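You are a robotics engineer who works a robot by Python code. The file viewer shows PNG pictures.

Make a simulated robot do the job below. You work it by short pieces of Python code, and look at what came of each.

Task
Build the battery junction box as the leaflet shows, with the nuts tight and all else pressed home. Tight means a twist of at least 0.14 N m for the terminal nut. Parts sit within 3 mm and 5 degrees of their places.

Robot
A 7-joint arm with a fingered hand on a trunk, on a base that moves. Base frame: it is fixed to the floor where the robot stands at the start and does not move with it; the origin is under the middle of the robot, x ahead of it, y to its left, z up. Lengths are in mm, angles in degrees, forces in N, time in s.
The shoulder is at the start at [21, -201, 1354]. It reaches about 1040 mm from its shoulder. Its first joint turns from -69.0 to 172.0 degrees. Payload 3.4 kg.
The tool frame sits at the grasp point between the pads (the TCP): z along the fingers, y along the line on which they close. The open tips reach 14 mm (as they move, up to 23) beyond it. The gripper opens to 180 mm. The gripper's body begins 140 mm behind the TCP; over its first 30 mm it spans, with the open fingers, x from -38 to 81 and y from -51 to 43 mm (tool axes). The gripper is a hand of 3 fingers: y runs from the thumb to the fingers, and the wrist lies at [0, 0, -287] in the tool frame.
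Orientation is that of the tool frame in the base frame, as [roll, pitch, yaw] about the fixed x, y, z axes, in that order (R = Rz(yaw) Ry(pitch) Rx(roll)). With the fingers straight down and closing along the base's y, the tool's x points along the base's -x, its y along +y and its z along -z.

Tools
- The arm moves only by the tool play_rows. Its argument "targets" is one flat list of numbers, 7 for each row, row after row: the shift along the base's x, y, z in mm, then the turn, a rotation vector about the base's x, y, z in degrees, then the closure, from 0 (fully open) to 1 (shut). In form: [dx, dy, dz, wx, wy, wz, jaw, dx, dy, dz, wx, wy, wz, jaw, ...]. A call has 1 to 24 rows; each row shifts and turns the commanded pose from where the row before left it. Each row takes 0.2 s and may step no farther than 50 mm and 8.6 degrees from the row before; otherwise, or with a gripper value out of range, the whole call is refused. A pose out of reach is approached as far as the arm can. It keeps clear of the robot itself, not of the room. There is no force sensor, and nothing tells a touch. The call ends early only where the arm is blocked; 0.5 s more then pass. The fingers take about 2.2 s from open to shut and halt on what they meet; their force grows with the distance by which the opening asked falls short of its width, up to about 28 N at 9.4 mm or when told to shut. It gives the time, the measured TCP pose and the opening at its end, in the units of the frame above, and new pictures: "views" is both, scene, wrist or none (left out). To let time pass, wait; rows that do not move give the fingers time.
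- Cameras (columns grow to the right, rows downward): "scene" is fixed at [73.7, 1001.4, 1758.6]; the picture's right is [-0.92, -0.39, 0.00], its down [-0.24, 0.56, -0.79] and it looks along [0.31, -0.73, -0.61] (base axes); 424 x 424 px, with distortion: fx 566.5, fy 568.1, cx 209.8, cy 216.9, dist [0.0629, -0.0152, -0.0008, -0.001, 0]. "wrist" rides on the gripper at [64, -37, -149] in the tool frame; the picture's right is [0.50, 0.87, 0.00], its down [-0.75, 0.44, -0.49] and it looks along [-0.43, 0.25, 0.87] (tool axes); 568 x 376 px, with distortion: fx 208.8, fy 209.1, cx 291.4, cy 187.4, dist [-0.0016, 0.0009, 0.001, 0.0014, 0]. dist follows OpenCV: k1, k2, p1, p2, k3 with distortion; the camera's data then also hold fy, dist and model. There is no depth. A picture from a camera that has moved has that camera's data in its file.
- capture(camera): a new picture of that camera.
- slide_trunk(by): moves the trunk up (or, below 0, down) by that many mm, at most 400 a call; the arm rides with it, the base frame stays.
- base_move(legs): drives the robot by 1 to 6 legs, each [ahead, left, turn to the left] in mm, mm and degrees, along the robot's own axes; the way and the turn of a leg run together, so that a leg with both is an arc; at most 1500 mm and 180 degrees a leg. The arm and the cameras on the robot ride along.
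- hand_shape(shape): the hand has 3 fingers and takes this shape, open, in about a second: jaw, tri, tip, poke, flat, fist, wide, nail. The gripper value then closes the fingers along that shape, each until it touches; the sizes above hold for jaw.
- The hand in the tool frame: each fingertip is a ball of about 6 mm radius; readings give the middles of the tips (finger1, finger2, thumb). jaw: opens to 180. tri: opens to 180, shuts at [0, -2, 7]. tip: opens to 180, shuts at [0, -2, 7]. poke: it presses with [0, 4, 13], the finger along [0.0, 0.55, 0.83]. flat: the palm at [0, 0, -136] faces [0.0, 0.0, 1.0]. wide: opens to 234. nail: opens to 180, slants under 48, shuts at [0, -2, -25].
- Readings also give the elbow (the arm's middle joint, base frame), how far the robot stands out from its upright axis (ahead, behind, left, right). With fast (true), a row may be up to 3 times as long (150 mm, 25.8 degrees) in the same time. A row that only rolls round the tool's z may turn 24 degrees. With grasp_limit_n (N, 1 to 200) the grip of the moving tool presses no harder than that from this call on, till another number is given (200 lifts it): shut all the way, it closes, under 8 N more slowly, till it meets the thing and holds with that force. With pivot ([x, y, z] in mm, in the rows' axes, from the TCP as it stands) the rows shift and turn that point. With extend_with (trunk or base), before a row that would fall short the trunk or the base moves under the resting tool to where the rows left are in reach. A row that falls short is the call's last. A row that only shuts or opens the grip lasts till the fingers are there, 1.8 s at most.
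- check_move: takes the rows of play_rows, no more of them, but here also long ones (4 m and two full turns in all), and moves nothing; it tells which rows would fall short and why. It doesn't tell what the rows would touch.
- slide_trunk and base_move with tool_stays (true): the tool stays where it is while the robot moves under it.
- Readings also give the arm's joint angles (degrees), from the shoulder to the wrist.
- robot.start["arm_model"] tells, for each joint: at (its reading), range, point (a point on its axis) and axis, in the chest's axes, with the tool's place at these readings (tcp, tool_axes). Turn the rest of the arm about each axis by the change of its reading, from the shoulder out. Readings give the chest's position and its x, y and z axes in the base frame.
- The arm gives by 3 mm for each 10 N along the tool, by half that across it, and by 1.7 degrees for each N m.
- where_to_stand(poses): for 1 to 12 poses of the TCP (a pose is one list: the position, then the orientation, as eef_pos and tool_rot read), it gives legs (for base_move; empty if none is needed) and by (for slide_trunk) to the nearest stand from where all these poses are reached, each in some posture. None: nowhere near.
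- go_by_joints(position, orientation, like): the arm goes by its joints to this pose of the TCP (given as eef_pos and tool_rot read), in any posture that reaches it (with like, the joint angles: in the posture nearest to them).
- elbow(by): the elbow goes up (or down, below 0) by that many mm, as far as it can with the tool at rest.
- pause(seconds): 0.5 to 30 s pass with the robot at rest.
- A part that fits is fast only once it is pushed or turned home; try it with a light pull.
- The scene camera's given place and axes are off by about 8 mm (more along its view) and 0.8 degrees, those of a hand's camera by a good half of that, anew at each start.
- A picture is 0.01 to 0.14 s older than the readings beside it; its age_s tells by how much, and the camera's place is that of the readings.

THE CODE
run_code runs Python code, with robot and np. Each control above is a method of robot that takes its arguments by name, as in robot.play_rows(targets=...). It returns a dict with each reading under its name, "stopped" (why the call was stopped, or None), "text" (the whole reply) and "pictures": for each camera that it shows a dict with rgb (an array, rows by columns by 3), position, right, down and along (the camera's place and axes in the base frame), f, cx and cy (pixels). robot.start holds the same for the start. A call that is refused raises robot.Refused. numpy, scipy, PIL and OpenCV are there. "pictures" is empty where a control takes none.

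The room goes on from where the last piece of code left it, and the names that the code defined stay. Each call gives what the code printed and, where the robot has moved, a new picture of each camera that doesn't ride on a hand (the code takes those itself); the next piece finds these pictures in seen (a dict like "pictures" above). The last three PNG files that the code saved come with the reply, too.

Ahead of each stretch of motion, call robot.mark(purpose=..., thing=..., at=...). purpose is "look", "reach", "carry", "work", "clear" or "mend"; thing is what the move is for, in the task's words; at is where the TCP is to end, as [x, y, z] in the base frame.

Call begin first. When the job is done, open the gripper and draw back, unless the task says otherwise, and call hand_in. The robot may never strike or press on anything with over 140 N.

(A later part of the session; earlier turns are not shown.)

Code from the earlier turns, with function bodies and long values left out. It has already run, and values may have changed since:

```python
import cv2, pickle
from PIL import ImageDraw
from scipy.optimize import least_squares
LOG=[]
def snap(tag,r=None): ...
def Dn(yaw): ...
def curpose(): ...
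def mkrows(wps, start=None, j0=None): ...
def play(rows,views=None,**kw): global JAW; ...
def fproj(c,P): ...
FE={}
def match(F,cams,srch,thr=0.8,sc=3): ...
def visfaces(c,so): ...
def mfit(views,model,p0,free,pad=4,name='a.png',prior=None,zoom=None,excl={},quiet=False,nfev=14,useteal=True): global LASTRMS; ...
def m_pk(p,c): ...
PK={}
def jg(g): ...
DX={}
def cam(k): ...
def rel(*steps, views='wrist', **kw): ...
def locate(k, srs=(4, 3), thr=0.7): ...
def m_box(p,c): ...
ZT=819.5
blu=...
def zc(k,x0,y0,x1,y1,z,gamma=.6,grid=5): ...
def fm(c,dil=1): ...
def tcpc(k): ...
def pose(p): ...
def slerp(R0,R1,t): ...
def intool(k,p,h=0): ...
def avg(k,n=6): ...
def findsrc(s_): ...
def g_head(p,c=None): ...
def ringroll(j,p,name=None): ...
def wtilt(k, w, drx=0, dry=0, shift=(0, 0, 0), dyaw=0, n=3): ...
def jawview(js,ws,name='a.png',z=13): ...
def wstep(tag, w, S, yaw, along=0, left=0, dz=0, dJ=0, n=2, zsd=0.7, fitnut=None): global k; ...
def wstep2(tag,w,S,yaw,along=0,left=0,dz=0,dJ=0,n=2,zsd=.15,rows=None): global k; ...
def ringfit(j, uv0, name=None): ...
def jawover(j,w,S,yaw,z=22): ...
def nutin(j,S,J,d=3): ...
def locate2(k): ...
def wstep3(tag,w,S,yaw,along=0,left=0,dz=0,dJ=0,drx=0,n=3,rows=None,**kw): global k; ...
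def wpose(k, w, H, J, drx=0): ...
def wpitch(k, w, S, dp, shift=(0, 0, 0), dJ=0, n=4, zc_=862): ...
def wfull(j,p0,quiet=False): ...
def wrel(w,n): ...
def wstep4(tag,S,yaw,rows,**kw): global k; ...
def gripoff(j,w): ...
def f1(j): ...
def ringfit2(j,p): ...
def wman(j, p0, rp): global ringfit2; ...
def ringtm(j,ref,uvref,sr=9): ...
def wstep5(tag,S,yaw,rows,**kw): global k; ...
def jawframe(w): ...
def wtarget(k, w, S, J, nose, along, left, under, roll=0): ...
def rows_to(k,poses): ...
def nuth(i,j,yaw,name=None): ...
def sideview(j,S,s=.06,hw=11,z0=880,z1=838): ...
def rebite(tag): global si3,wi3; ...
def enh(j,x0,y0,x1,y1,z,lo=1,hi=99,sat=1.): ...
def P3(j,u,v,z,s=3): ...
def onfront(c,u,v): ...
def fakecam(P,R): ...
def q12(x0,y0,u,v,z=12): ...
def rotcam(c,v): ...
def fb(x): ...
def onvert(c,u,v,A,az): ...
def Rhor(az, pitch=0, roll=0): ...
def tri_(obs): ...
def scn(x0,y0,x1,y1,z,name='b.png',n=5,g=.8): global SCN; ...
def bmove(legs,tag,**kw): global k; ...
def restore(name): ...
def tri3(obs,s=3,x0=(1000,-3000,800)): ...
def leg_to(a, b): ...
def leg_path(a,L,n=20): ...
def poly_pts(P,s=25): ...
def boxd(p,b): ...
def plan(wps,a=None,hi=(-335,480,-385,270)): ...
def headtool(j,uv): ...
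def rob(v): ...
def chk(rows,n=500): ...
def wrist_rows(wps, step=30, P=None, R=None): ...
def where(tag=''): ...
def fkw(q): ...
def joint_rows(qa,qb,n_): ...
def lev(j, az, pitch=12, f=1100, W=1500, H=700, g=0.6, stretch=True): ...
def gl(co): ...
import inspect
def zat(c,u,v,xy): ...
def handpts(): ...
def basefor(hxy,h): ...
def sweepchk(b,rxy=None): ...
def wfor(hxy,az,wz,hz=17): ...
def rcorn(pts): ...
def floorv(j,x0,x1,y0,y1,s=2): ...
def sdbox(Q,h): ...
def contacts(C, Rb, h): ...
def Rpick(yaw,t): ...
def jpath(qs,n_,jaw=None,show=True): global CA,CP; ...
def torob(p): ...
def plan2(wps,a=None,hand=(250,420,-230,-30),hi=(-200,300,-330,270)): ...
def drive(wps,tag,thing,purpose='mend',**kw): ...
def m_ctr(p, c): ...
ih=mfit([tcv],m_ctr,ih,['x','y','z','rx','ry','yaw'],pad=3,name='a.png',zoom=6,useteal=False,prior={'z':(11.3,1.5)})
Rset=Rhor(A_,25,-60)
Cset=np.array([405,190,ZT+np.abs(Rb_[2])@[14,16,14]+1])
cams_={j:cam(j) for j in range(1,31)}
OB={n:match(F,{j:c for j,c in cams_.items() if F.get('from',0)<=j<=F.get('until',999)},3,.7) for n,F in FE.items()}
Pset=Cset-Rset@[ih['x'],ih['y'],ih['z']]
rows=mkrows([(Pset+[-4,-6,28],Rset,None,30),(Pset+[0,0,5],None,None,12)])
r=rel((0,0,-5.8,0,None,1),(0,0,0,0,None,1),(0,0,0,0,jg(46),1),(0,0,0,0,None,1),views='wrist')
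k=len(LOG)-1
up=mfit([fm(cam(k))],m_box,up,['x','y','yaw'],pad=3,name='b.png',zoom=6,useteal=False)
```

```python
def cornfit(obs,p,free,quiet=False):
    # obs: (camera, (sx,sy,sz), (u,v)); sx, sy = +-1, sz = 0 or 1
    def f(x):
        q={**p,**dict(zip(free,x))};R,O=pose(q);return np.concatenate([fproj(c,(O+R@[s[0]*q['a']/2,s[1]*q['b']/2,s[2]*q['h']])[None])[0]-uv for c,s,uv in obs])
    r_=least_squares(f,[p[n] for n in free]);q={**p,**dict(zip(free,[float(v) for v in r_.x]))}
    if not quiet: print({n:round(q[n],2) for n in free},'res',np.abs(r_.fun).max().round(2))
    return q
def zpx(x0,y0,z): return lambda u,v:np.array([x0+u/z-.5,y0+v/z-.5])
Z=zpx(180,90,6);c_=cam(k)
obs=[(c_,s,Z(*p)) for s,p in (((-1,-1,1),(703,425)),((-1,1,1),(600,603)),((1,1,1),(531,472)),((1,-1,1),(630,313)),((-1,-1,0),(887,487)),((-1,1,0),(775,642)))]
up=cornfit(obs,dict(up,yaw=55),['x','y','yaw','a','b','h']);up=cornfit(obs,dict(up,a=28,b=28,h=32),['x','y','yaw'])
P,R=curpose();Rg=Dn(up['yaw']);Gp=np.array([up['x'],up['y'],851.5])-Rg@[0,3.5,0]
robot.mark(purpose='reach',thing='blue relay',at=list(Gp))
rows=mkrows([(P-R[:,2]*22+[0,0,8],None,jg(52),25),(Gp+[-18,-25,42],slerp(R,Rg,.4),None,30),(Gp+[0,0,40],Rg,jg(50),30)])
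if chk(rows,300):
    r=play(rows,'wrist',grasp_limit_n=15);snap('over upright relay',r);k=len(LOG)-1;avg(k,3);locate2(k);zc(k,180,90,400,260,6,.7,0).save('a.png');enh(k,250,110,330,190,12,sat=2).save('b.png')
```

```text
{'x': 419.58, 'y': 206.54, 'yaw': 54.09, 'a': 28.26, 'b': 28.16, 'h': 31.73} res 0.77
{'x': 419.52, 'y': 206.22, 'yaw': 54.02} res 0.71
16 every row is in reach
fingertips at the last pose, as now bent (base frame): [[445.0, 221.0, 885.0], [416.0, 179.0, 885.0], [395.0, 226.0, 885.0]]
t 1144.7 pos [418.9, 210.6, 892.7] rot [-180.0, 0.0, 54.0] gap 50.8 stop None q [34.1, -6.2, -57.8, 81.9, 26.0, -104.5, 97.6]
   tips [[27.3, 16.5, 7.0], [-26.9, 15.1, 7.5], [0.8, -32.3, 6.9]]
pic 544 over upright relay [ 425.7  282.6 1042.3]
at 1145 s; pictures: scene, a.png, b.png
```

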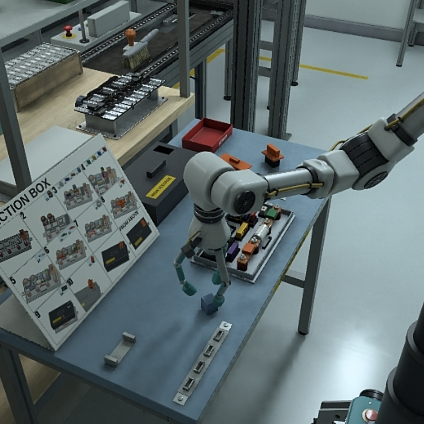

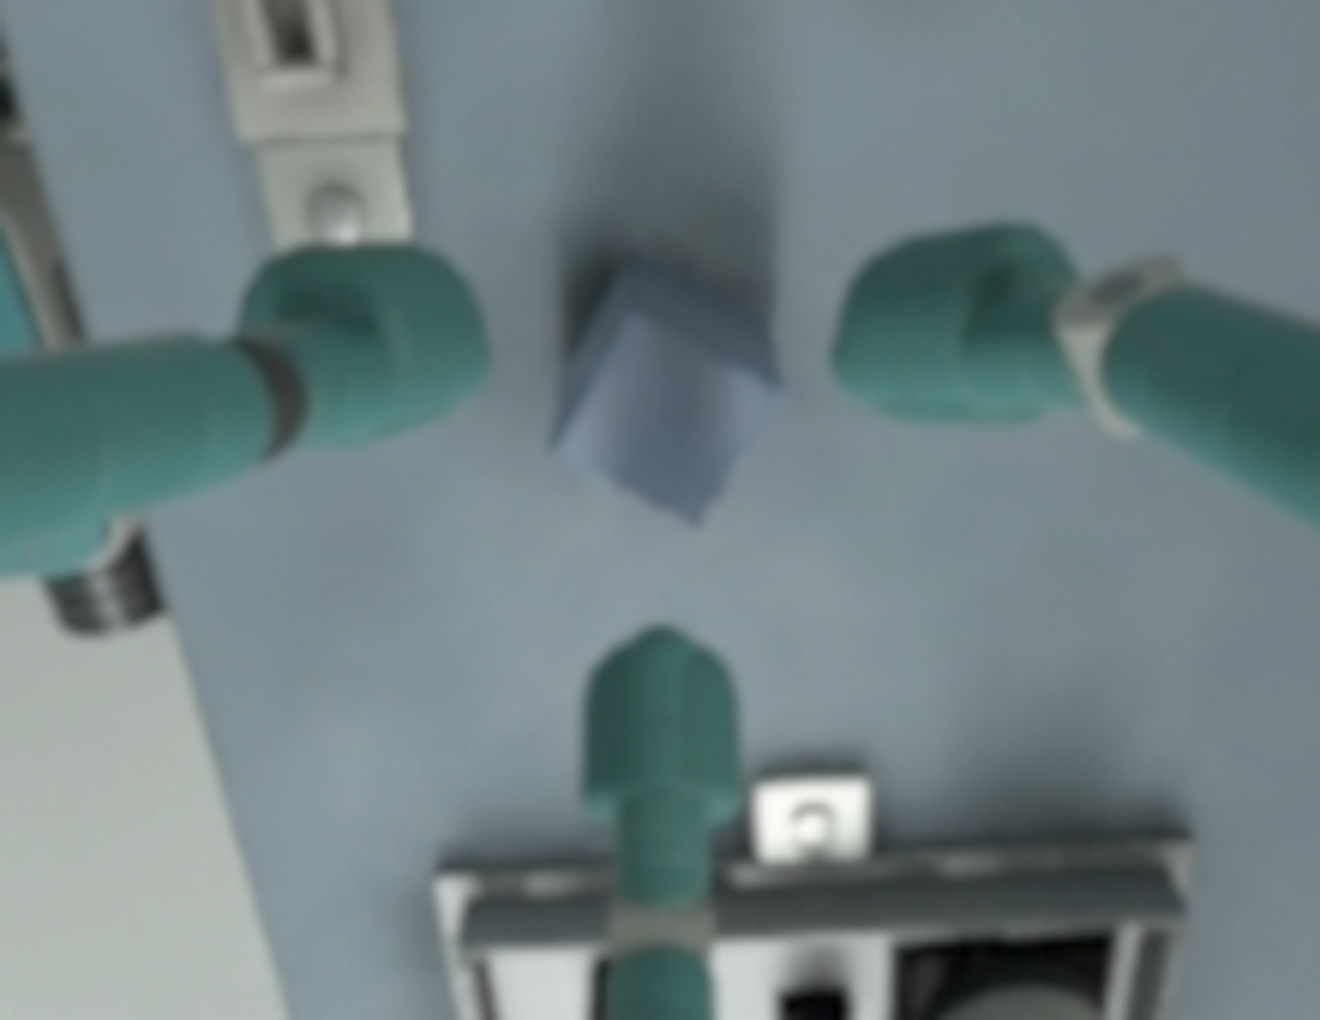

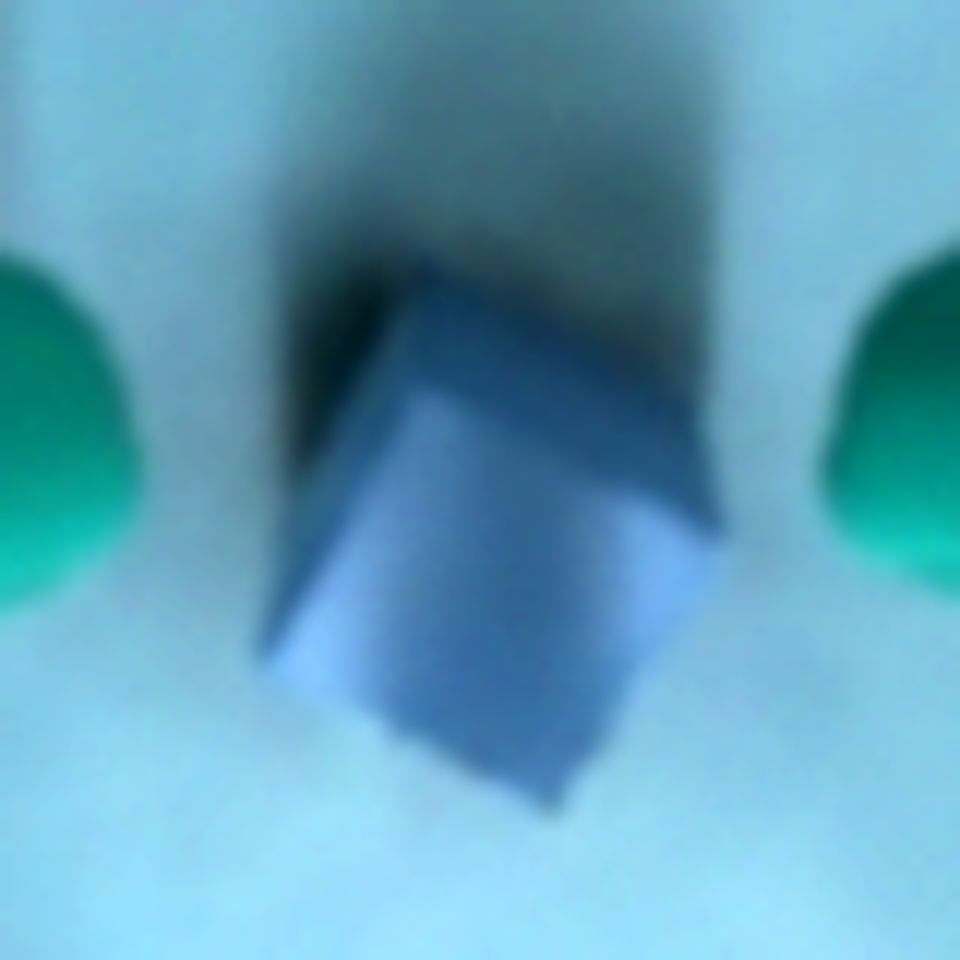

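```python
Z=zpx(250,110,12);c_=cam(k)
obs=[(c_,s,Z(*p)) for s,p in (((1,1,1),(425,388)),((1,-1,1),(728,545)),((-1,-1,1),(555,815)),((-1,1,1),(258,668)),((1,1,0),(425,255)))]
up=cornfit(obs,up,['x','y','yaw']);P,R=tcpc(k);print(P,DX.get(k))
Rg=Dn(up['yaw']);Gp=np.array([up['x'],up['y'],851.5])-Rg@[0,3.5,0];d=Gp-P;print(d)
r=rel((d[0],d[1],d[2]+18,0,None,1),(0,0,-18,0,jg(46),2),views='wrist');snap('round upright relay',r);k=len(LOG)-1;avg(k,3);locate2(k);enh(k,245,120,335,210,11,sat=2).save('b.png');print(tcpc(k)[0],Gp)
```

```text
{'x': 418.69, 'y': 203.76, 'yaw': 54.52} res 1.24
[418.2 210.8 892. ] [ 0.1 -1.4 -0.1  0.1 -0.   0.2]
[ -2.3  -5.  -40.5]
t 1145.8 pos [417.4, 203.2, 851.4] rot [-179.9, -0.1, 54.0] gap 45.7 stop None q [32.8, -5.0, -59.8, 78.3, 25.8, -99.0, 97.1]
   tips [[24.9, 14.4, 7.3], [-25.9, 15.3, 6.8], [0.6, -28.6, 7.9]]
pic 545 round upright relay [ 424.4  277.2 1001.7]
[417.  207.4 852.2] [415.8 205.8 851.5]
at 1146 s; pictures: scene, b.png
```

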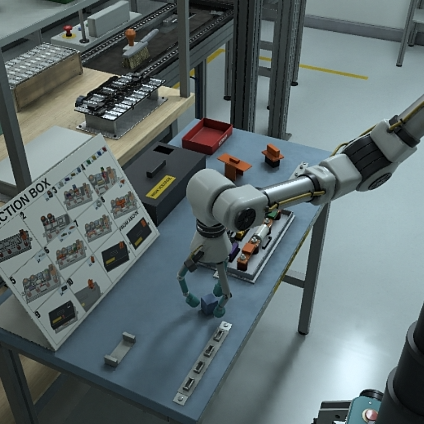

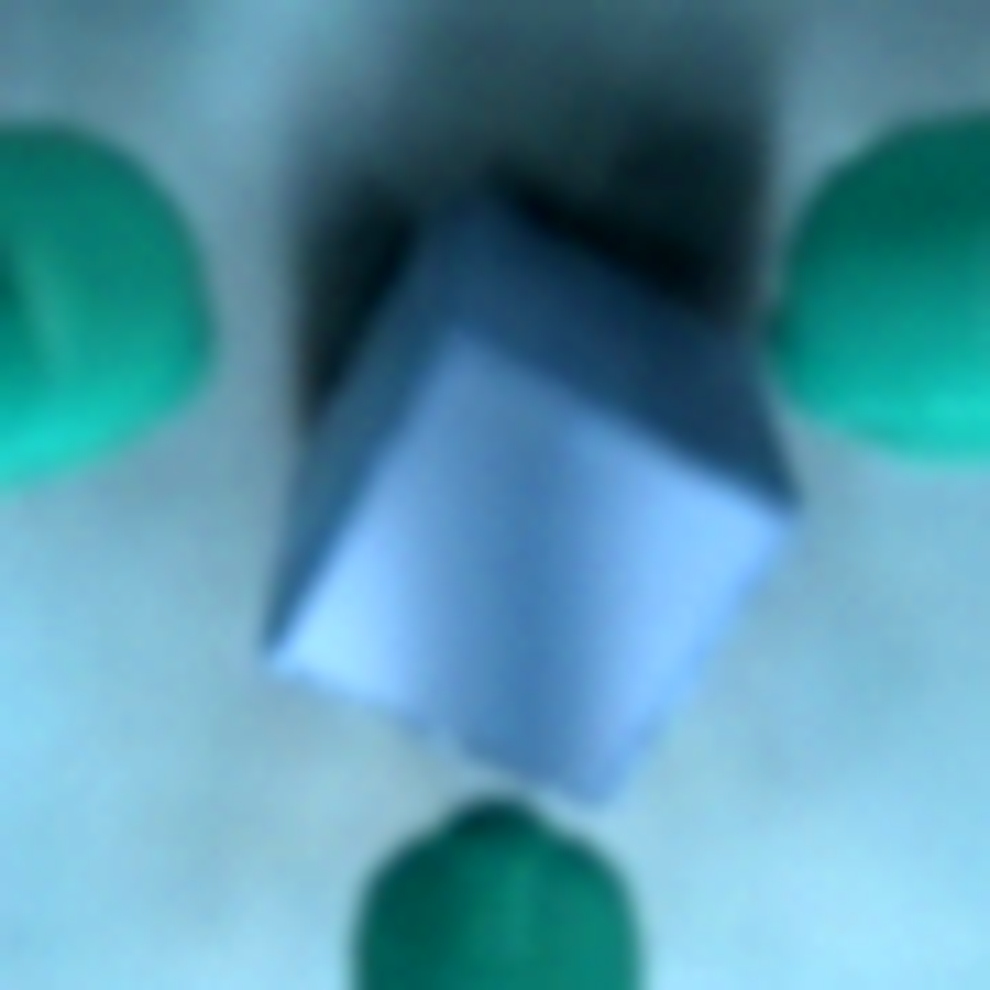

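```python
Z=zpx(245,120,11);c_=cam(k)
obs=[(c_,s,Z(*p)) for s,p in (((1,1,1),(460,330)),((1,-1,1),(805,515)),((-1,-1,1),(605,812)),((-1,1,1),(262,660)),((1,1,0),(462,170)))]
up=cornfit(obs,up,['x','y','yaw']);o_=intool(k,up,32);print(o_,DX.get(k))
if abs(o_[0])<2.2 and abs(o_[1]-3.5)<2.5:
    r=rel((0,0,0,0,jg(20),1),(0,0,0,0,None,1),views='wrist',grasp_limit_n=8);snap('upright relay gripped',r);k=len(LOG)-1;avg(k,3);enh(k,245,120,335,210,11,sat=2).save('b.png')
print(blu.keys(),PK['blue']);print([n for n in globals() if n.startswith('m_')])
```

```text
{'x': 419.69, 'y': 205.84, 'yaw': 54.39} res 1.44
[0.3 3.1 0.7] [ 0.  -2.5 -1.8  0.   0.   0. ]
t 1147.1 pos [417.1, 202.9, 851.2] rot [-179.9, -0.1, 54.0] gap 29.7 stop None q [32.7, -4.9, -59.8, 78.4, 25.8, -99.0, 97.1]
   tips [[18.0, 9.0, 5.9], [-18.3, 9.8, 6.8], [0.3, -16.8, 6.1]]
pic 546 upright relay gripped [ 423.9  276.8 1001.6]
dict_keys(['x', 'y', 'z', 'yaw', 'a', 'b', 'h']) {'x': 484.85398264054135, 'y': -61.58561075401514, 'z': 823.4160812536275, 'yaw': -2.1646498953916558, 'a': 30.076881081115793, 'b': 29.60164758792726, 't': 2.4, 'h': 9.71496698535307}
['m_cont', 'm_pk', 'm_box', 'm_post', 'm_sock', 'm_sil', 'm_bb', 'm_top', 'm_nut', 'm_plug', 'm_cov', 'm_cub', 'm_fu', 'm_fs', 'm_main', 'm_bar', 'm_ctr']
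at 1147 s; pictures: scene, b.png
```

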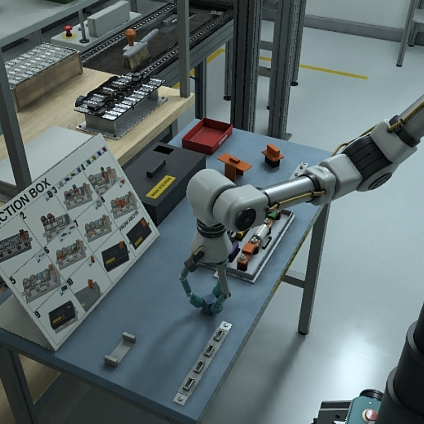

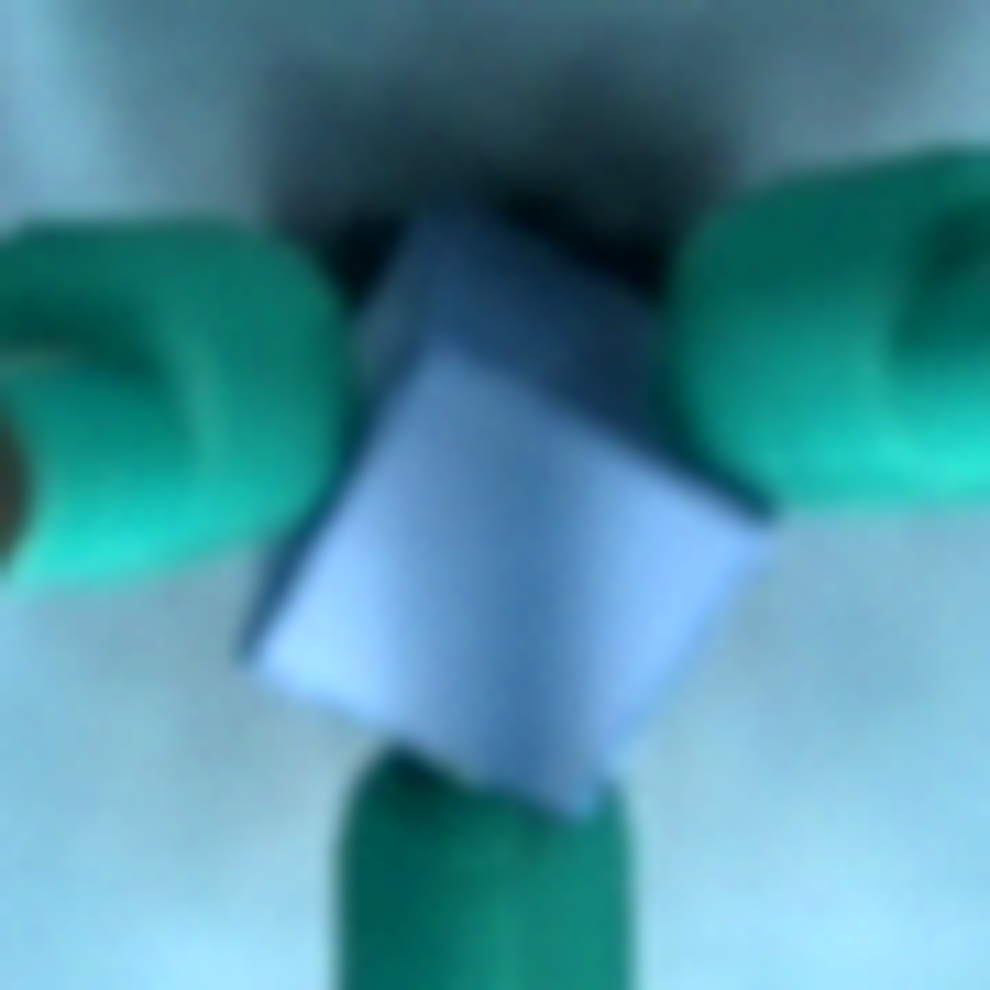

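```python
P,R=curpose();Rk=Dn(177.3);PKc=np.array([484.8,-61.6]);Pk=np.r_[PKc,0]-Rk@[0,3,0]
robot.mark(purpose='carry',thing='blue relay',at=list(Pk+[0,0,857]))
rows=mkrows([(P+[0,0,20],None,None,12),(P+[5,-25,68],Dn(70),None,30),((455,20,935),Dn(140),None,30),(Pk+[0,-6,930],Dn(172),None,30),(Pk+[0,0,898],Rk,None,20)])
if chk(rows,300):
    r=play(rows,'wrist');snap('relay over pocket',r);k=len(LOG)-1;avg(k,4);locate(k);zc(k,0,0,568,376,3,.7,0).save('a.png');enh(k,225,85,355,215,8).save('b.png');print(tcpc(k)[0],Pk)
```

```text
19 every row is in reach
fingertips at the last pose, as now bent (base frame): [[467.0, -54.0, 893.0], [503.0, -54.0, 892.0], [483.0, -80.0, 893.0]]
t 1151.5 pos [483.7, -63.5, 898.3] rot [179.8, 0.1, 177.4] gap 29.3 stop None q [47.8, 32.7, -68.3, 97.2, 55.0, -90.4, -29.5]
   tips [[18.0, 10.0, 7.0], [-18.3, 9.8, 6.8], [0.3, -16.8, 6.1]]
pic 547 relay over pocket [ 419.1  -97.  1049.1]
locate 547 [0.16, -0.26, -0.12, 0.3, -0.04, 0.04] lhole:0.1 lf0:0.1 lf1:0.1 pc0:0.4 pc1:1.1 pc2:1.9 pc5:0.1 pc9:0.2 stud1:1.9 stud2:1.6 cornerLN:0.8
[483.9 -63.  899.4] [484.7 -64.6  -0. ]
at 1152 s; pictures: scene, a.png, b.png
```

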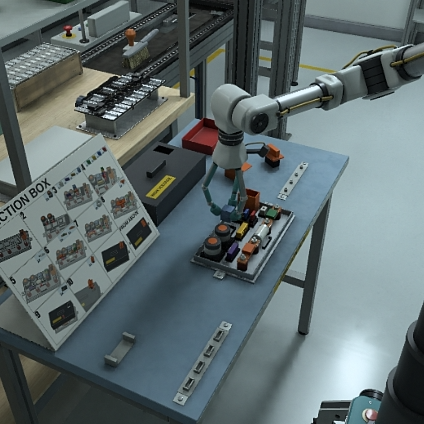

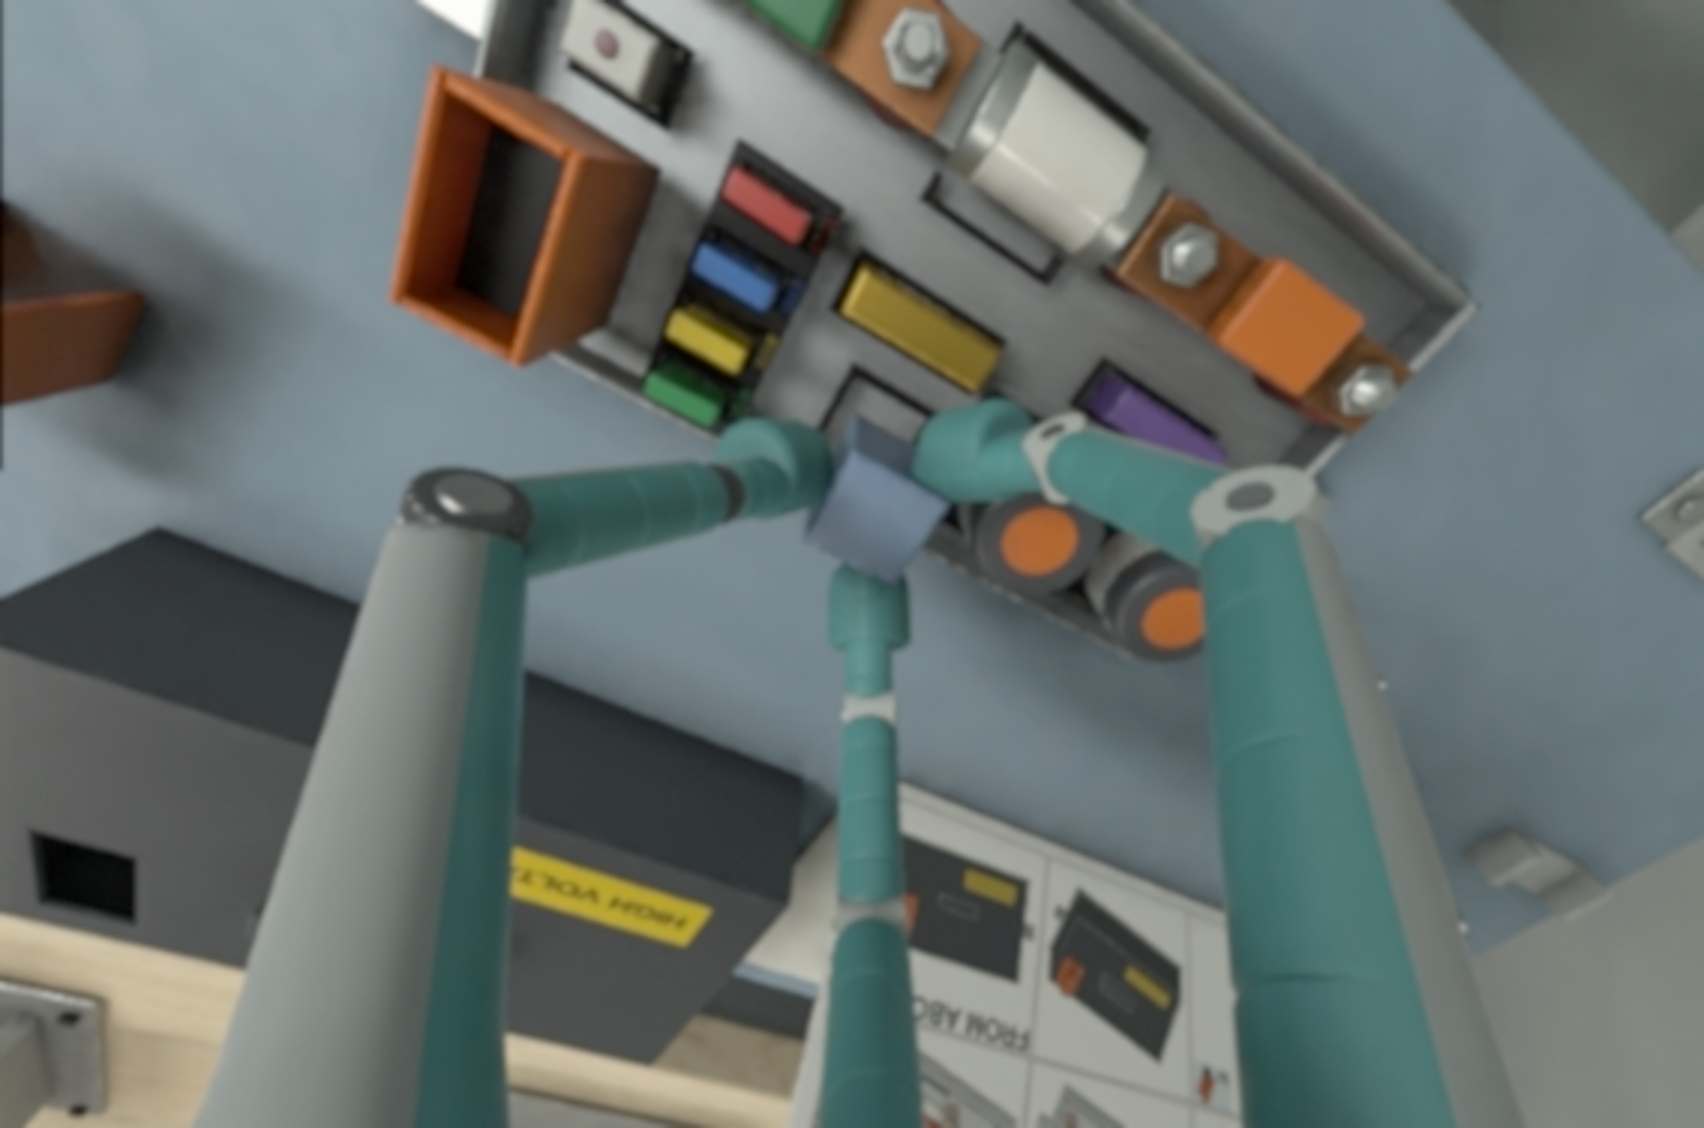

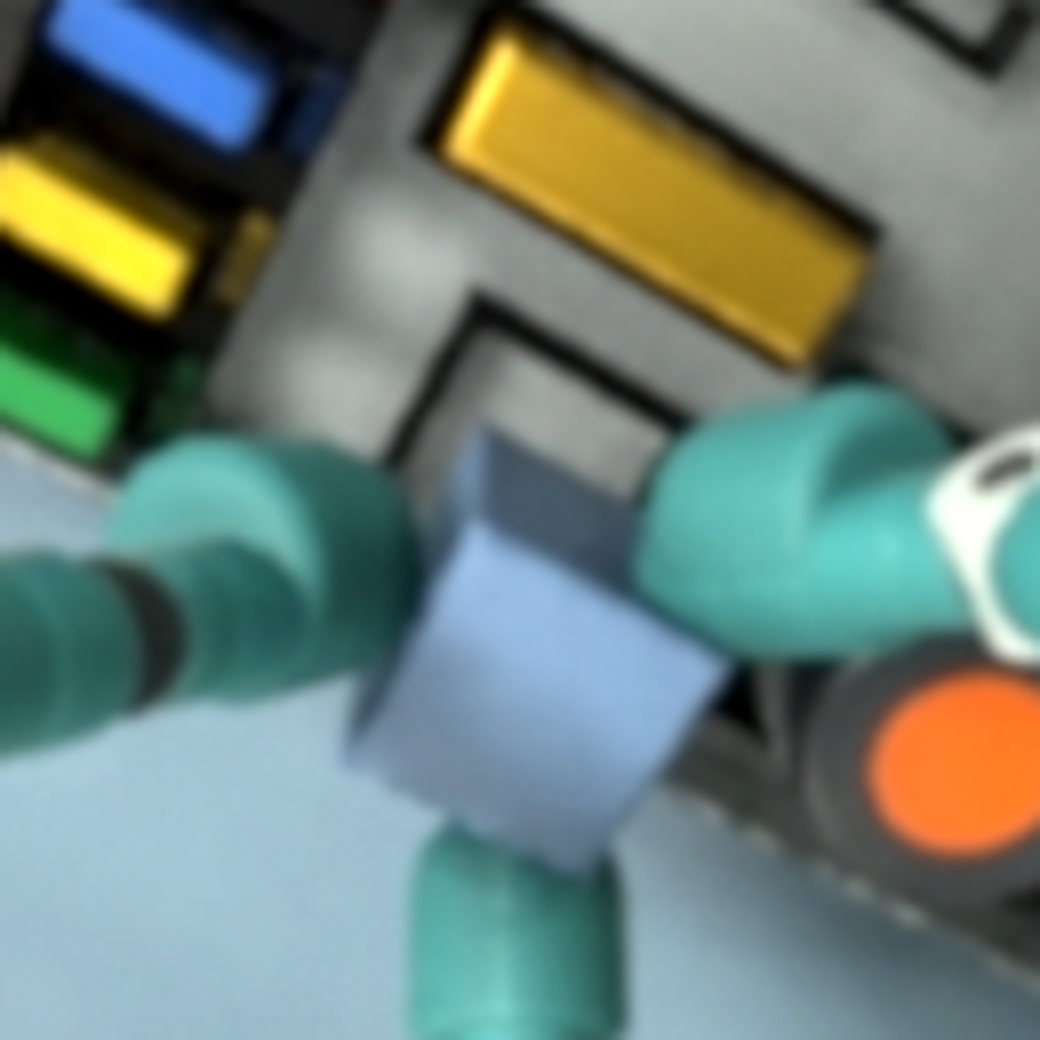

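```python
c_=fm(cam(k));P,R=tcpc(k);Z=zpx(225,85,8)
O_=P+R@[-0.9,3,32.3];rh=dict(x=O_[0],y=O_[1],z=O_[2],yaw=177.6,rx=0,ry=0,a=28,b=28,h=32)
obs=[(c_,s,Z(*p)) for s,p in (((1,1,1),(478,522)),((1,-1,1),(735,665)),((-1,-1,1),(592,878)),((-1,1,1),(342,752)),((1,1,0),(483,425)))]
rh1=cornfit(obs,rh,['x','y','yaw']);rh2=cornfit(obs,rh,['x','y','yaw','rx','ry'])
rh3=mfit([c_],m_box,rh1,['x','y','yaw','rx','ry'],pad=3,name='a.png',zoom=7,useteal=False)
print(intool(k,rh1),intool(k,rh2),intool(k,rh3))
ex=cv2.convexHull(fproj(c_,m_box(dict(rh3,a=31,b=31),c_)[0]['V']).astype('f4'))[:,0]
pkb=dict(PK['blue'],z=825.3,h=7.8,yaw=-2.7,a=29.6,b=29.6,t=2.2)
pkb2=mfit([c_],m_pk,pkb,['x','y'],pad=3,name='b.png',zoom=7,useteal=False,excl={0:[ex,[(300,165),(300,130),(340,130),(340,200),(290,200)]]})
print(mfit([cam(3),cam(4),cam(29)],m_pk,pkb,['x','y','a','b','t','h'],pad=2,name='c.png'))
```

```text
{'x': 485.13, 'y': -60.95, 'yaw': 177.57} res 0.97
{'x': 485.34, 'y': -60.69, 'yaw': 177.66, 'rx': -0.58, 'ry': 0.41} res 0.91
x=483.84(0.47) y=-55.85(1.19) yaw=189.59(0.74) rx=-7.10(2.19) ry=1.40(0.82) rms 10.52
[-1.2  2.1 32.3] [-1.4  2.4 32.3] [ 0.3  7.1 32.3]
x=484.50(0.10) y=-61.71(0.09) rms 6.76
x=484.13(0.05) y=-61.19(0.04) a=29.42(0.17) b=29.58(0.17) t=2.33(0.14) h=8.38(0.22) rms 9.09
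{'x': 484.125662262972, 'y': -61.18671651405358, 'z': 825.3, 'yaw': -2.7, 'a': 29.417149327989808, 'b': 29.58440114519398, 't': 2.326540418040276, 'h': 8.382533021970659}
at 1152 s; pictures: a.png, b.png, c.png
```

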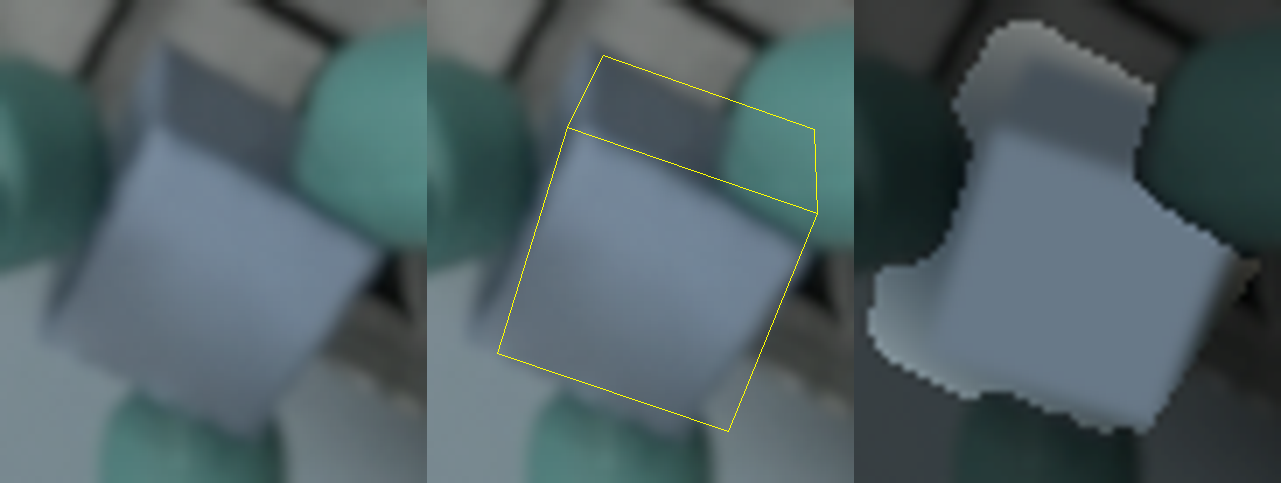

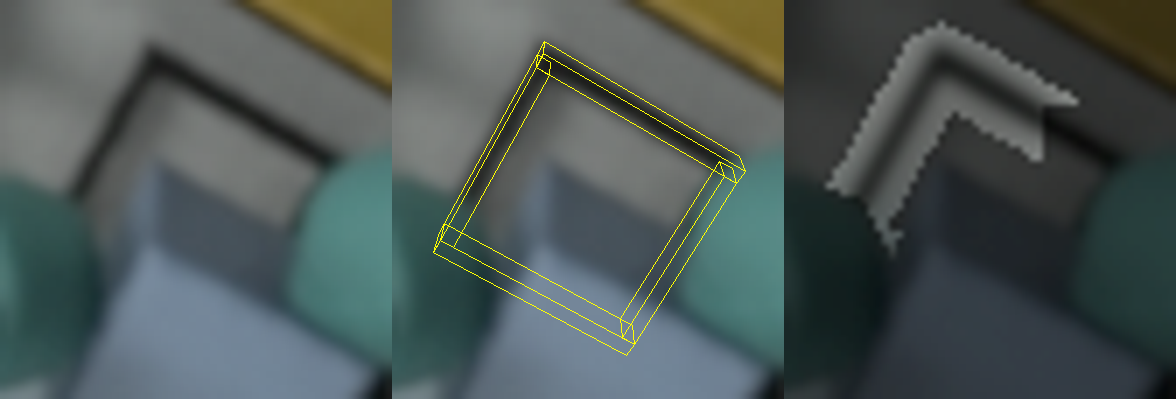

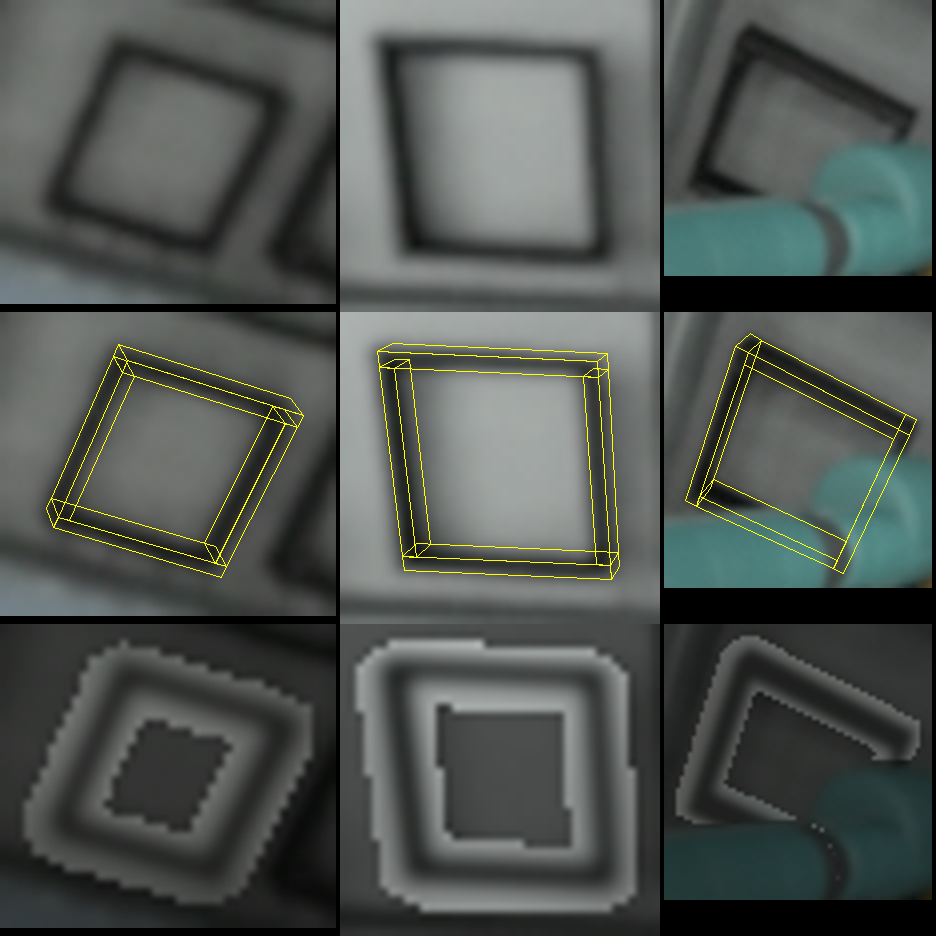

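```python
r=rel((-.7,-.9,-20,0,None,1),(0,0,-11,0,None,1),views='wrist');snap('relay at rim',r);k=len(LOG)-1;avg(k,4);locate(k);P,R=tcpc(k);print(P)
enh(k,255,115,335,205,12).save('b.png')
c_=fm(cam(k));O_=P+R@[-1.3,2.2,32.3];rh=dict(rh1,x=O_[0],y=O_[1],z=O_[2]);print(O_)
def over(c,solids,x0,y0,x1,y1,z,name='a.png',j=None):
    I=enh(c,x0,y0,x1,y1,z);d=ImageDraw.Draw(I)
    for so,col in solids:
        for s_ in so:
            uv=(fproj(c,s_['V'])-[x0-.5,y0-.5])*z
            for f_,l in visfaces(c,s_): d.line([tuple(q) for q in uv[f_+f_[:1]]],fill=col)
    if name: I.save(name)
    return I
over(c_,[(m_box(rh,c_),(255,255,0)),(m_pk(pkb2,c_),(255,0,0))],255,115,335,205,12);
```

```text
t 1152.6 pos [483.8, -64.5, 867.4] rot [179.9, 0.0, 177.3] gap 29.2 stop None q [46.6, 31.9, -70.4, 93.7, 53.7, -86.6, -30.5]
   tips [[18.0, 10.0, 7.0], [-18.3, 9.8, 6.8], [0.3, -16.8, 6.1]]
pic 548 relay at rim [ 417.3  -97.8 1016.3]
locate 548 [-0.7, -0.29, -0.13, 0.07, -0.01, 0.14] lf0:0.2 lf1:0.0 pc0:0.3 pc1:1.1 pc2:2.4 pc9:0.4 stud1:3.5 stud2:3.6 cornerLN:0.2
[482.7 -64.6 866.7]
[484.1 -62.4 834.4]
at 1153 s; pictures: scene, b.png, a.png
```

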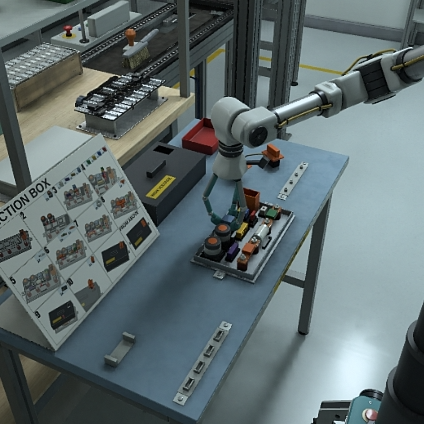

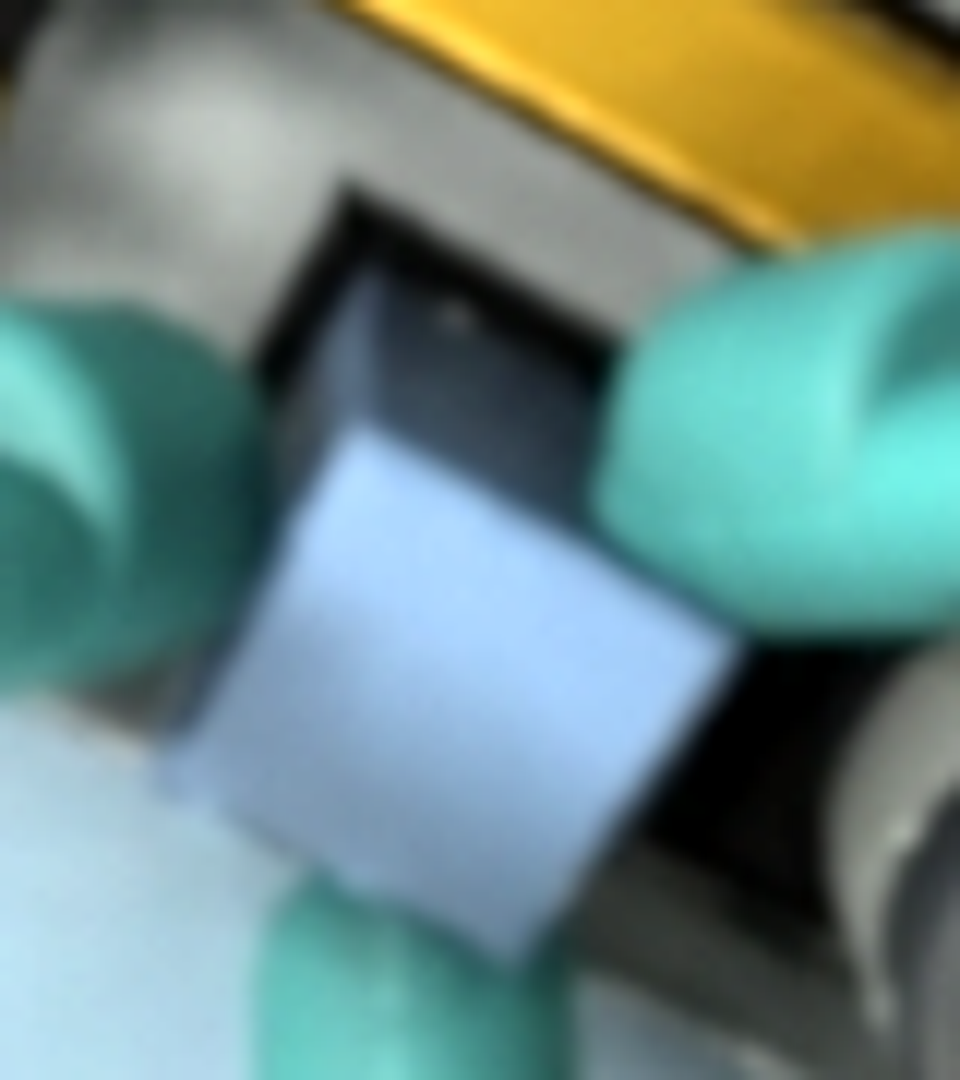

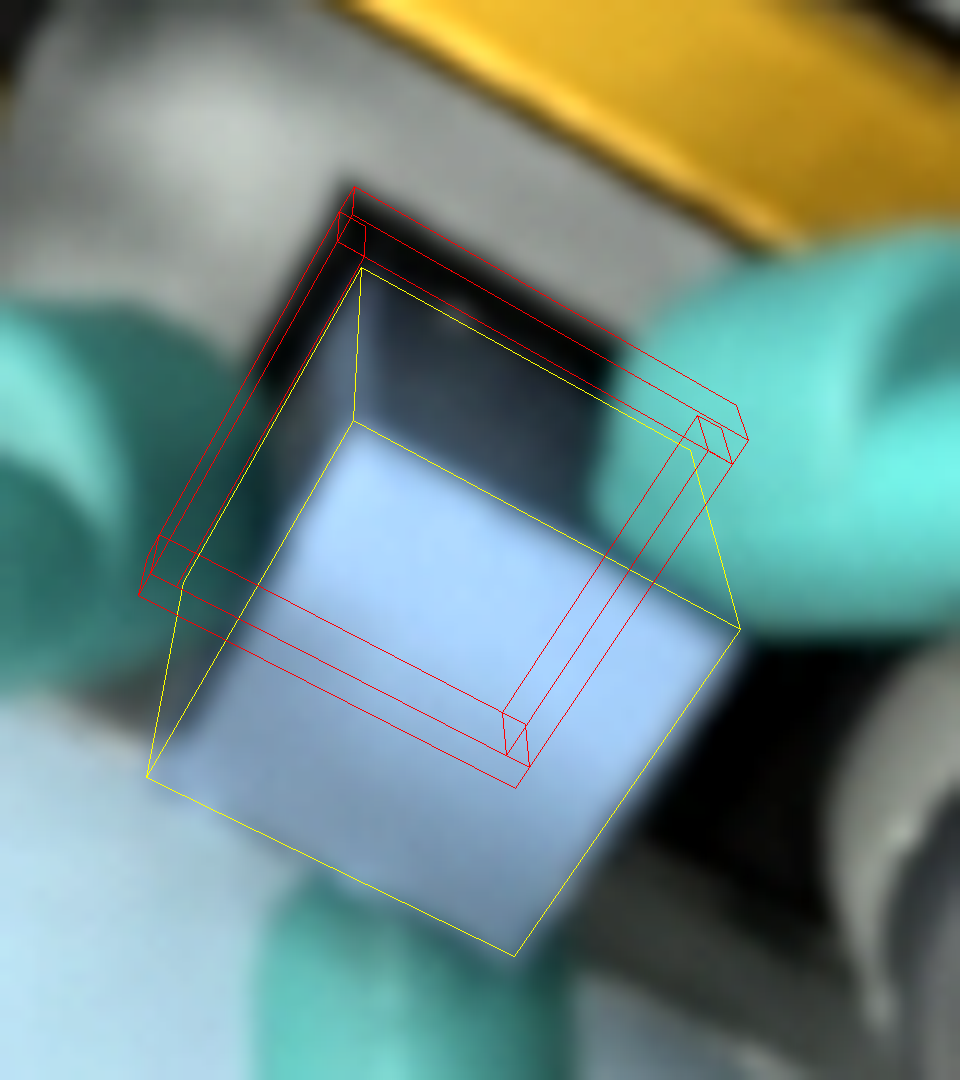

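```python
r=rel((.4,-.1,-2.5,0,None,1),(0,0,-3.5,0,None,1),views='wrist');snap('relay entering',r);k=len(LOG)-1;avg(k,4);locate(k);P,R=tcpc(k);print(P)
c_=fm(cam(k));O_=P+R@[-1.3,2.2,32.3];rh=dict(rh1,x=O_[0],y=O_[1],z=O_[2]);print(O_)
over(c_,[(m_box(rh,c_),(255,255,0)),(m_pk(pkb2,c_),(255,0,0))],255,115,335,205,12);enh(k,255,115,335,205,12).save('b.png')
```

```text
t 1153.6 pos [484.3, -64.0, 860.9] rot [179.8, -0.1, 177.5] gap 29.2 stop None q [46.3, 31.6, -70.6, 92.9, 53.4, -85.9, -30.8]
   tips [[17.7, 10.4, 7.1], [-18.3, 9.8, 6.8], [0.3, -16.8, 6.1]]
pic 549 relay entering [ 418.1  -99.  1011.2]
locate 549 [0.08, 0.07, 0.92, -0.04, 0.01, 0.15] lf0:0.1 lf1:0.1 pc0:0.6 pc1:1.1 pc2:2.6 pc9:0.7 stud1:1.4 stud2:3.5 cornerLN:0.1
[483.7 -64.1 860.9]
[485.1 -61.8 828.6]
at 1154 s; pictures: scene, a.png, b.png
```

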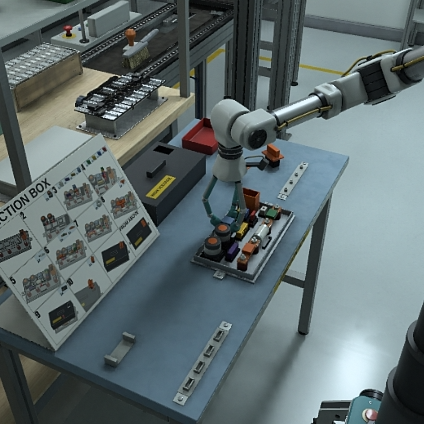

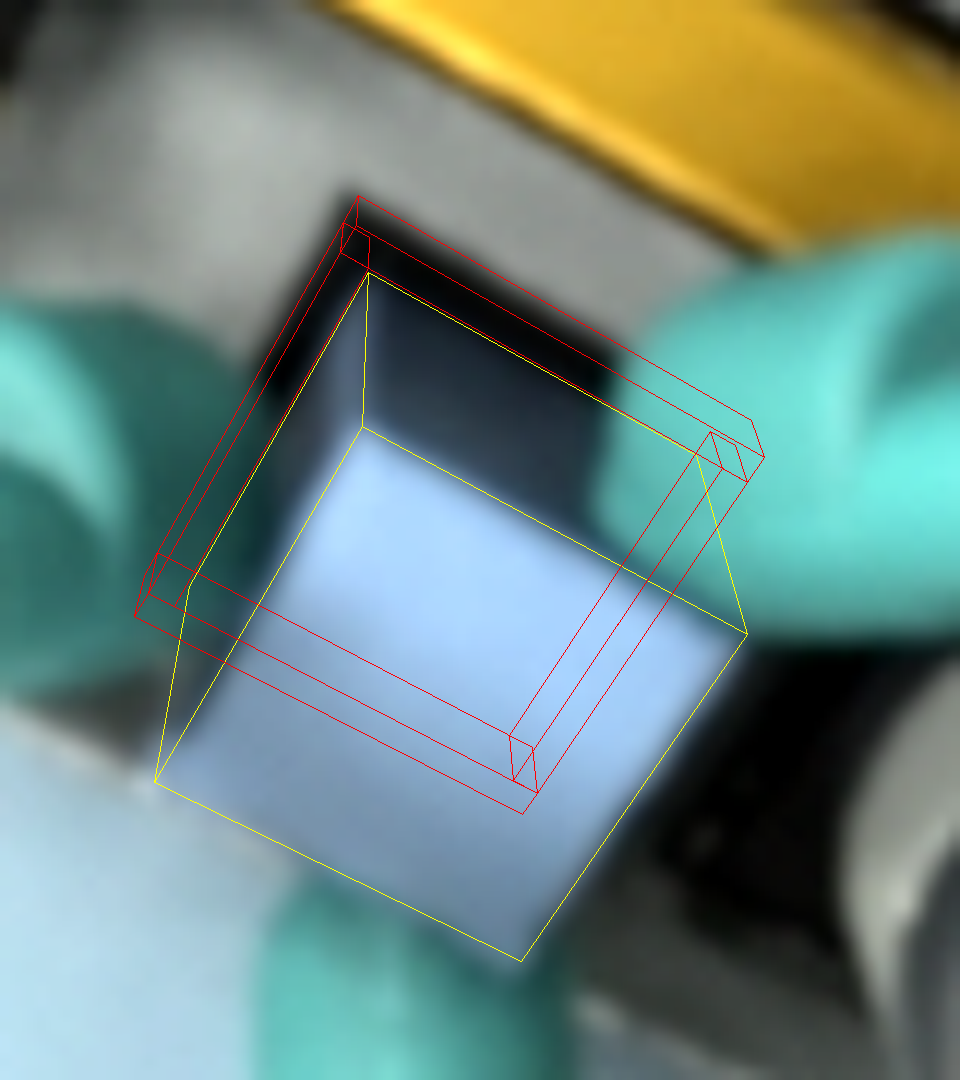

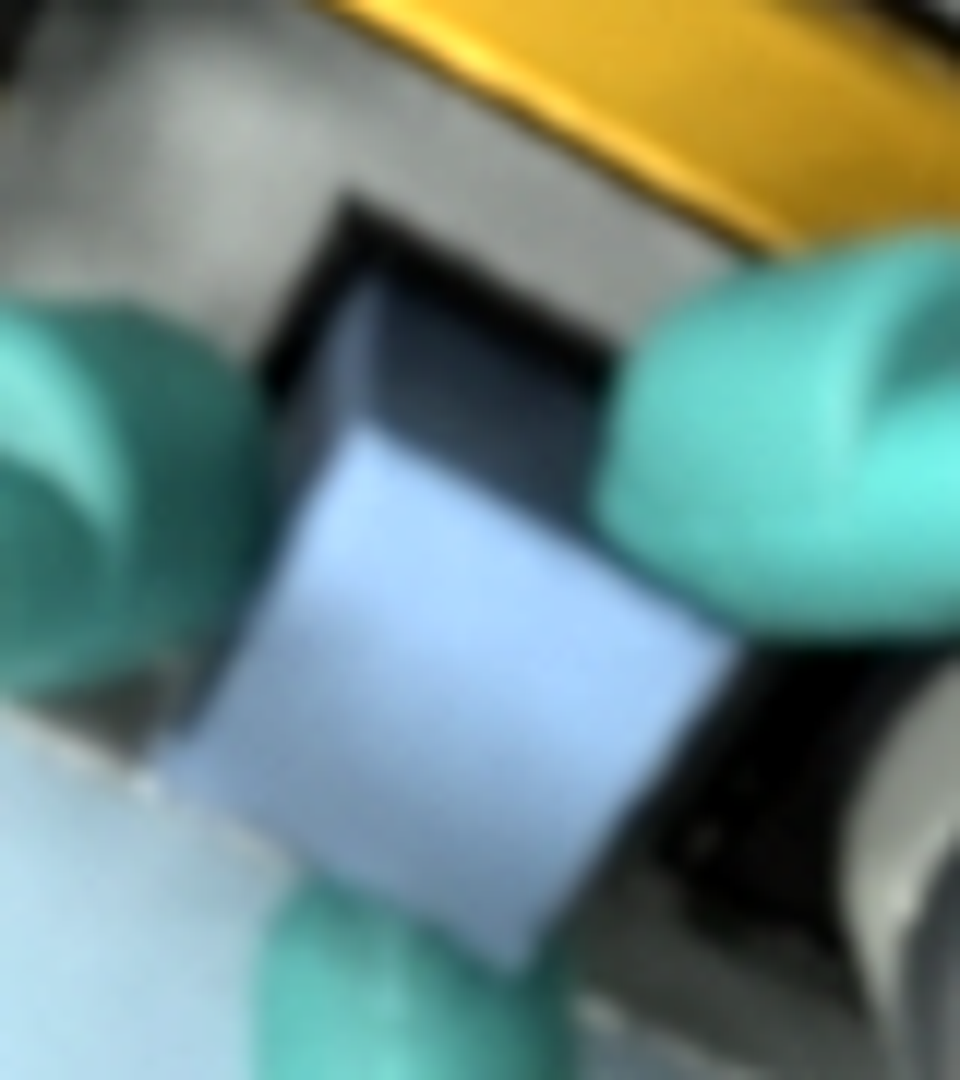

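```python
robot.mark(purpose='work',thing='blue relay',at=[484,-64,853])
r=rel((0,0,-3.5,0,None,1),(0,0,-2.5,0,None,1),(0,0,-2,0,None,1),(0,0,0,0,None,1),views='wrist');snap('relay pressed',r);k=len(LOG)-1;avg(k,4);locate(k);P,R=tcpc(k);print(P)
c_=fm(cam(k));rs=dict(rh1,x=484.5,y=-61.7,z=825.3,yaw=177.3)
over(c_,[(m_box(rs,c_),(255,255,0)),(m_pk(pkb2,c_),(255,0,0))],255,115,335,205,12);enh(k,255,115,335,205,12).save('b.png')
```

```text
t 1154.6 pos [483.7, -63.9, 855.3] rot [179.9, 0.1, 177.4] gap 29.5 stop None q [46.0, 31.3, -70.7, 92.2, 53.0, -85.3, -31.1]
   tips [[18.3, 10.5, 5.4], [-18.4, 10.3, 5.8], [0.3, -16.8, 6.1]]
pic 550 relay pressed [ 417.1  -99.6 1005.1]
locate 550 [0.19, 1.05, -0.55, 0.0, 0.13, 0.1] lf0:0.2 pc0:0.8 pc1:0.4 pc9:0.7 stud1:2.3 stud2:4.9
[483.1 -64.7 856.7]
at 1155 s; pictures: scene, a.png, b.png
```

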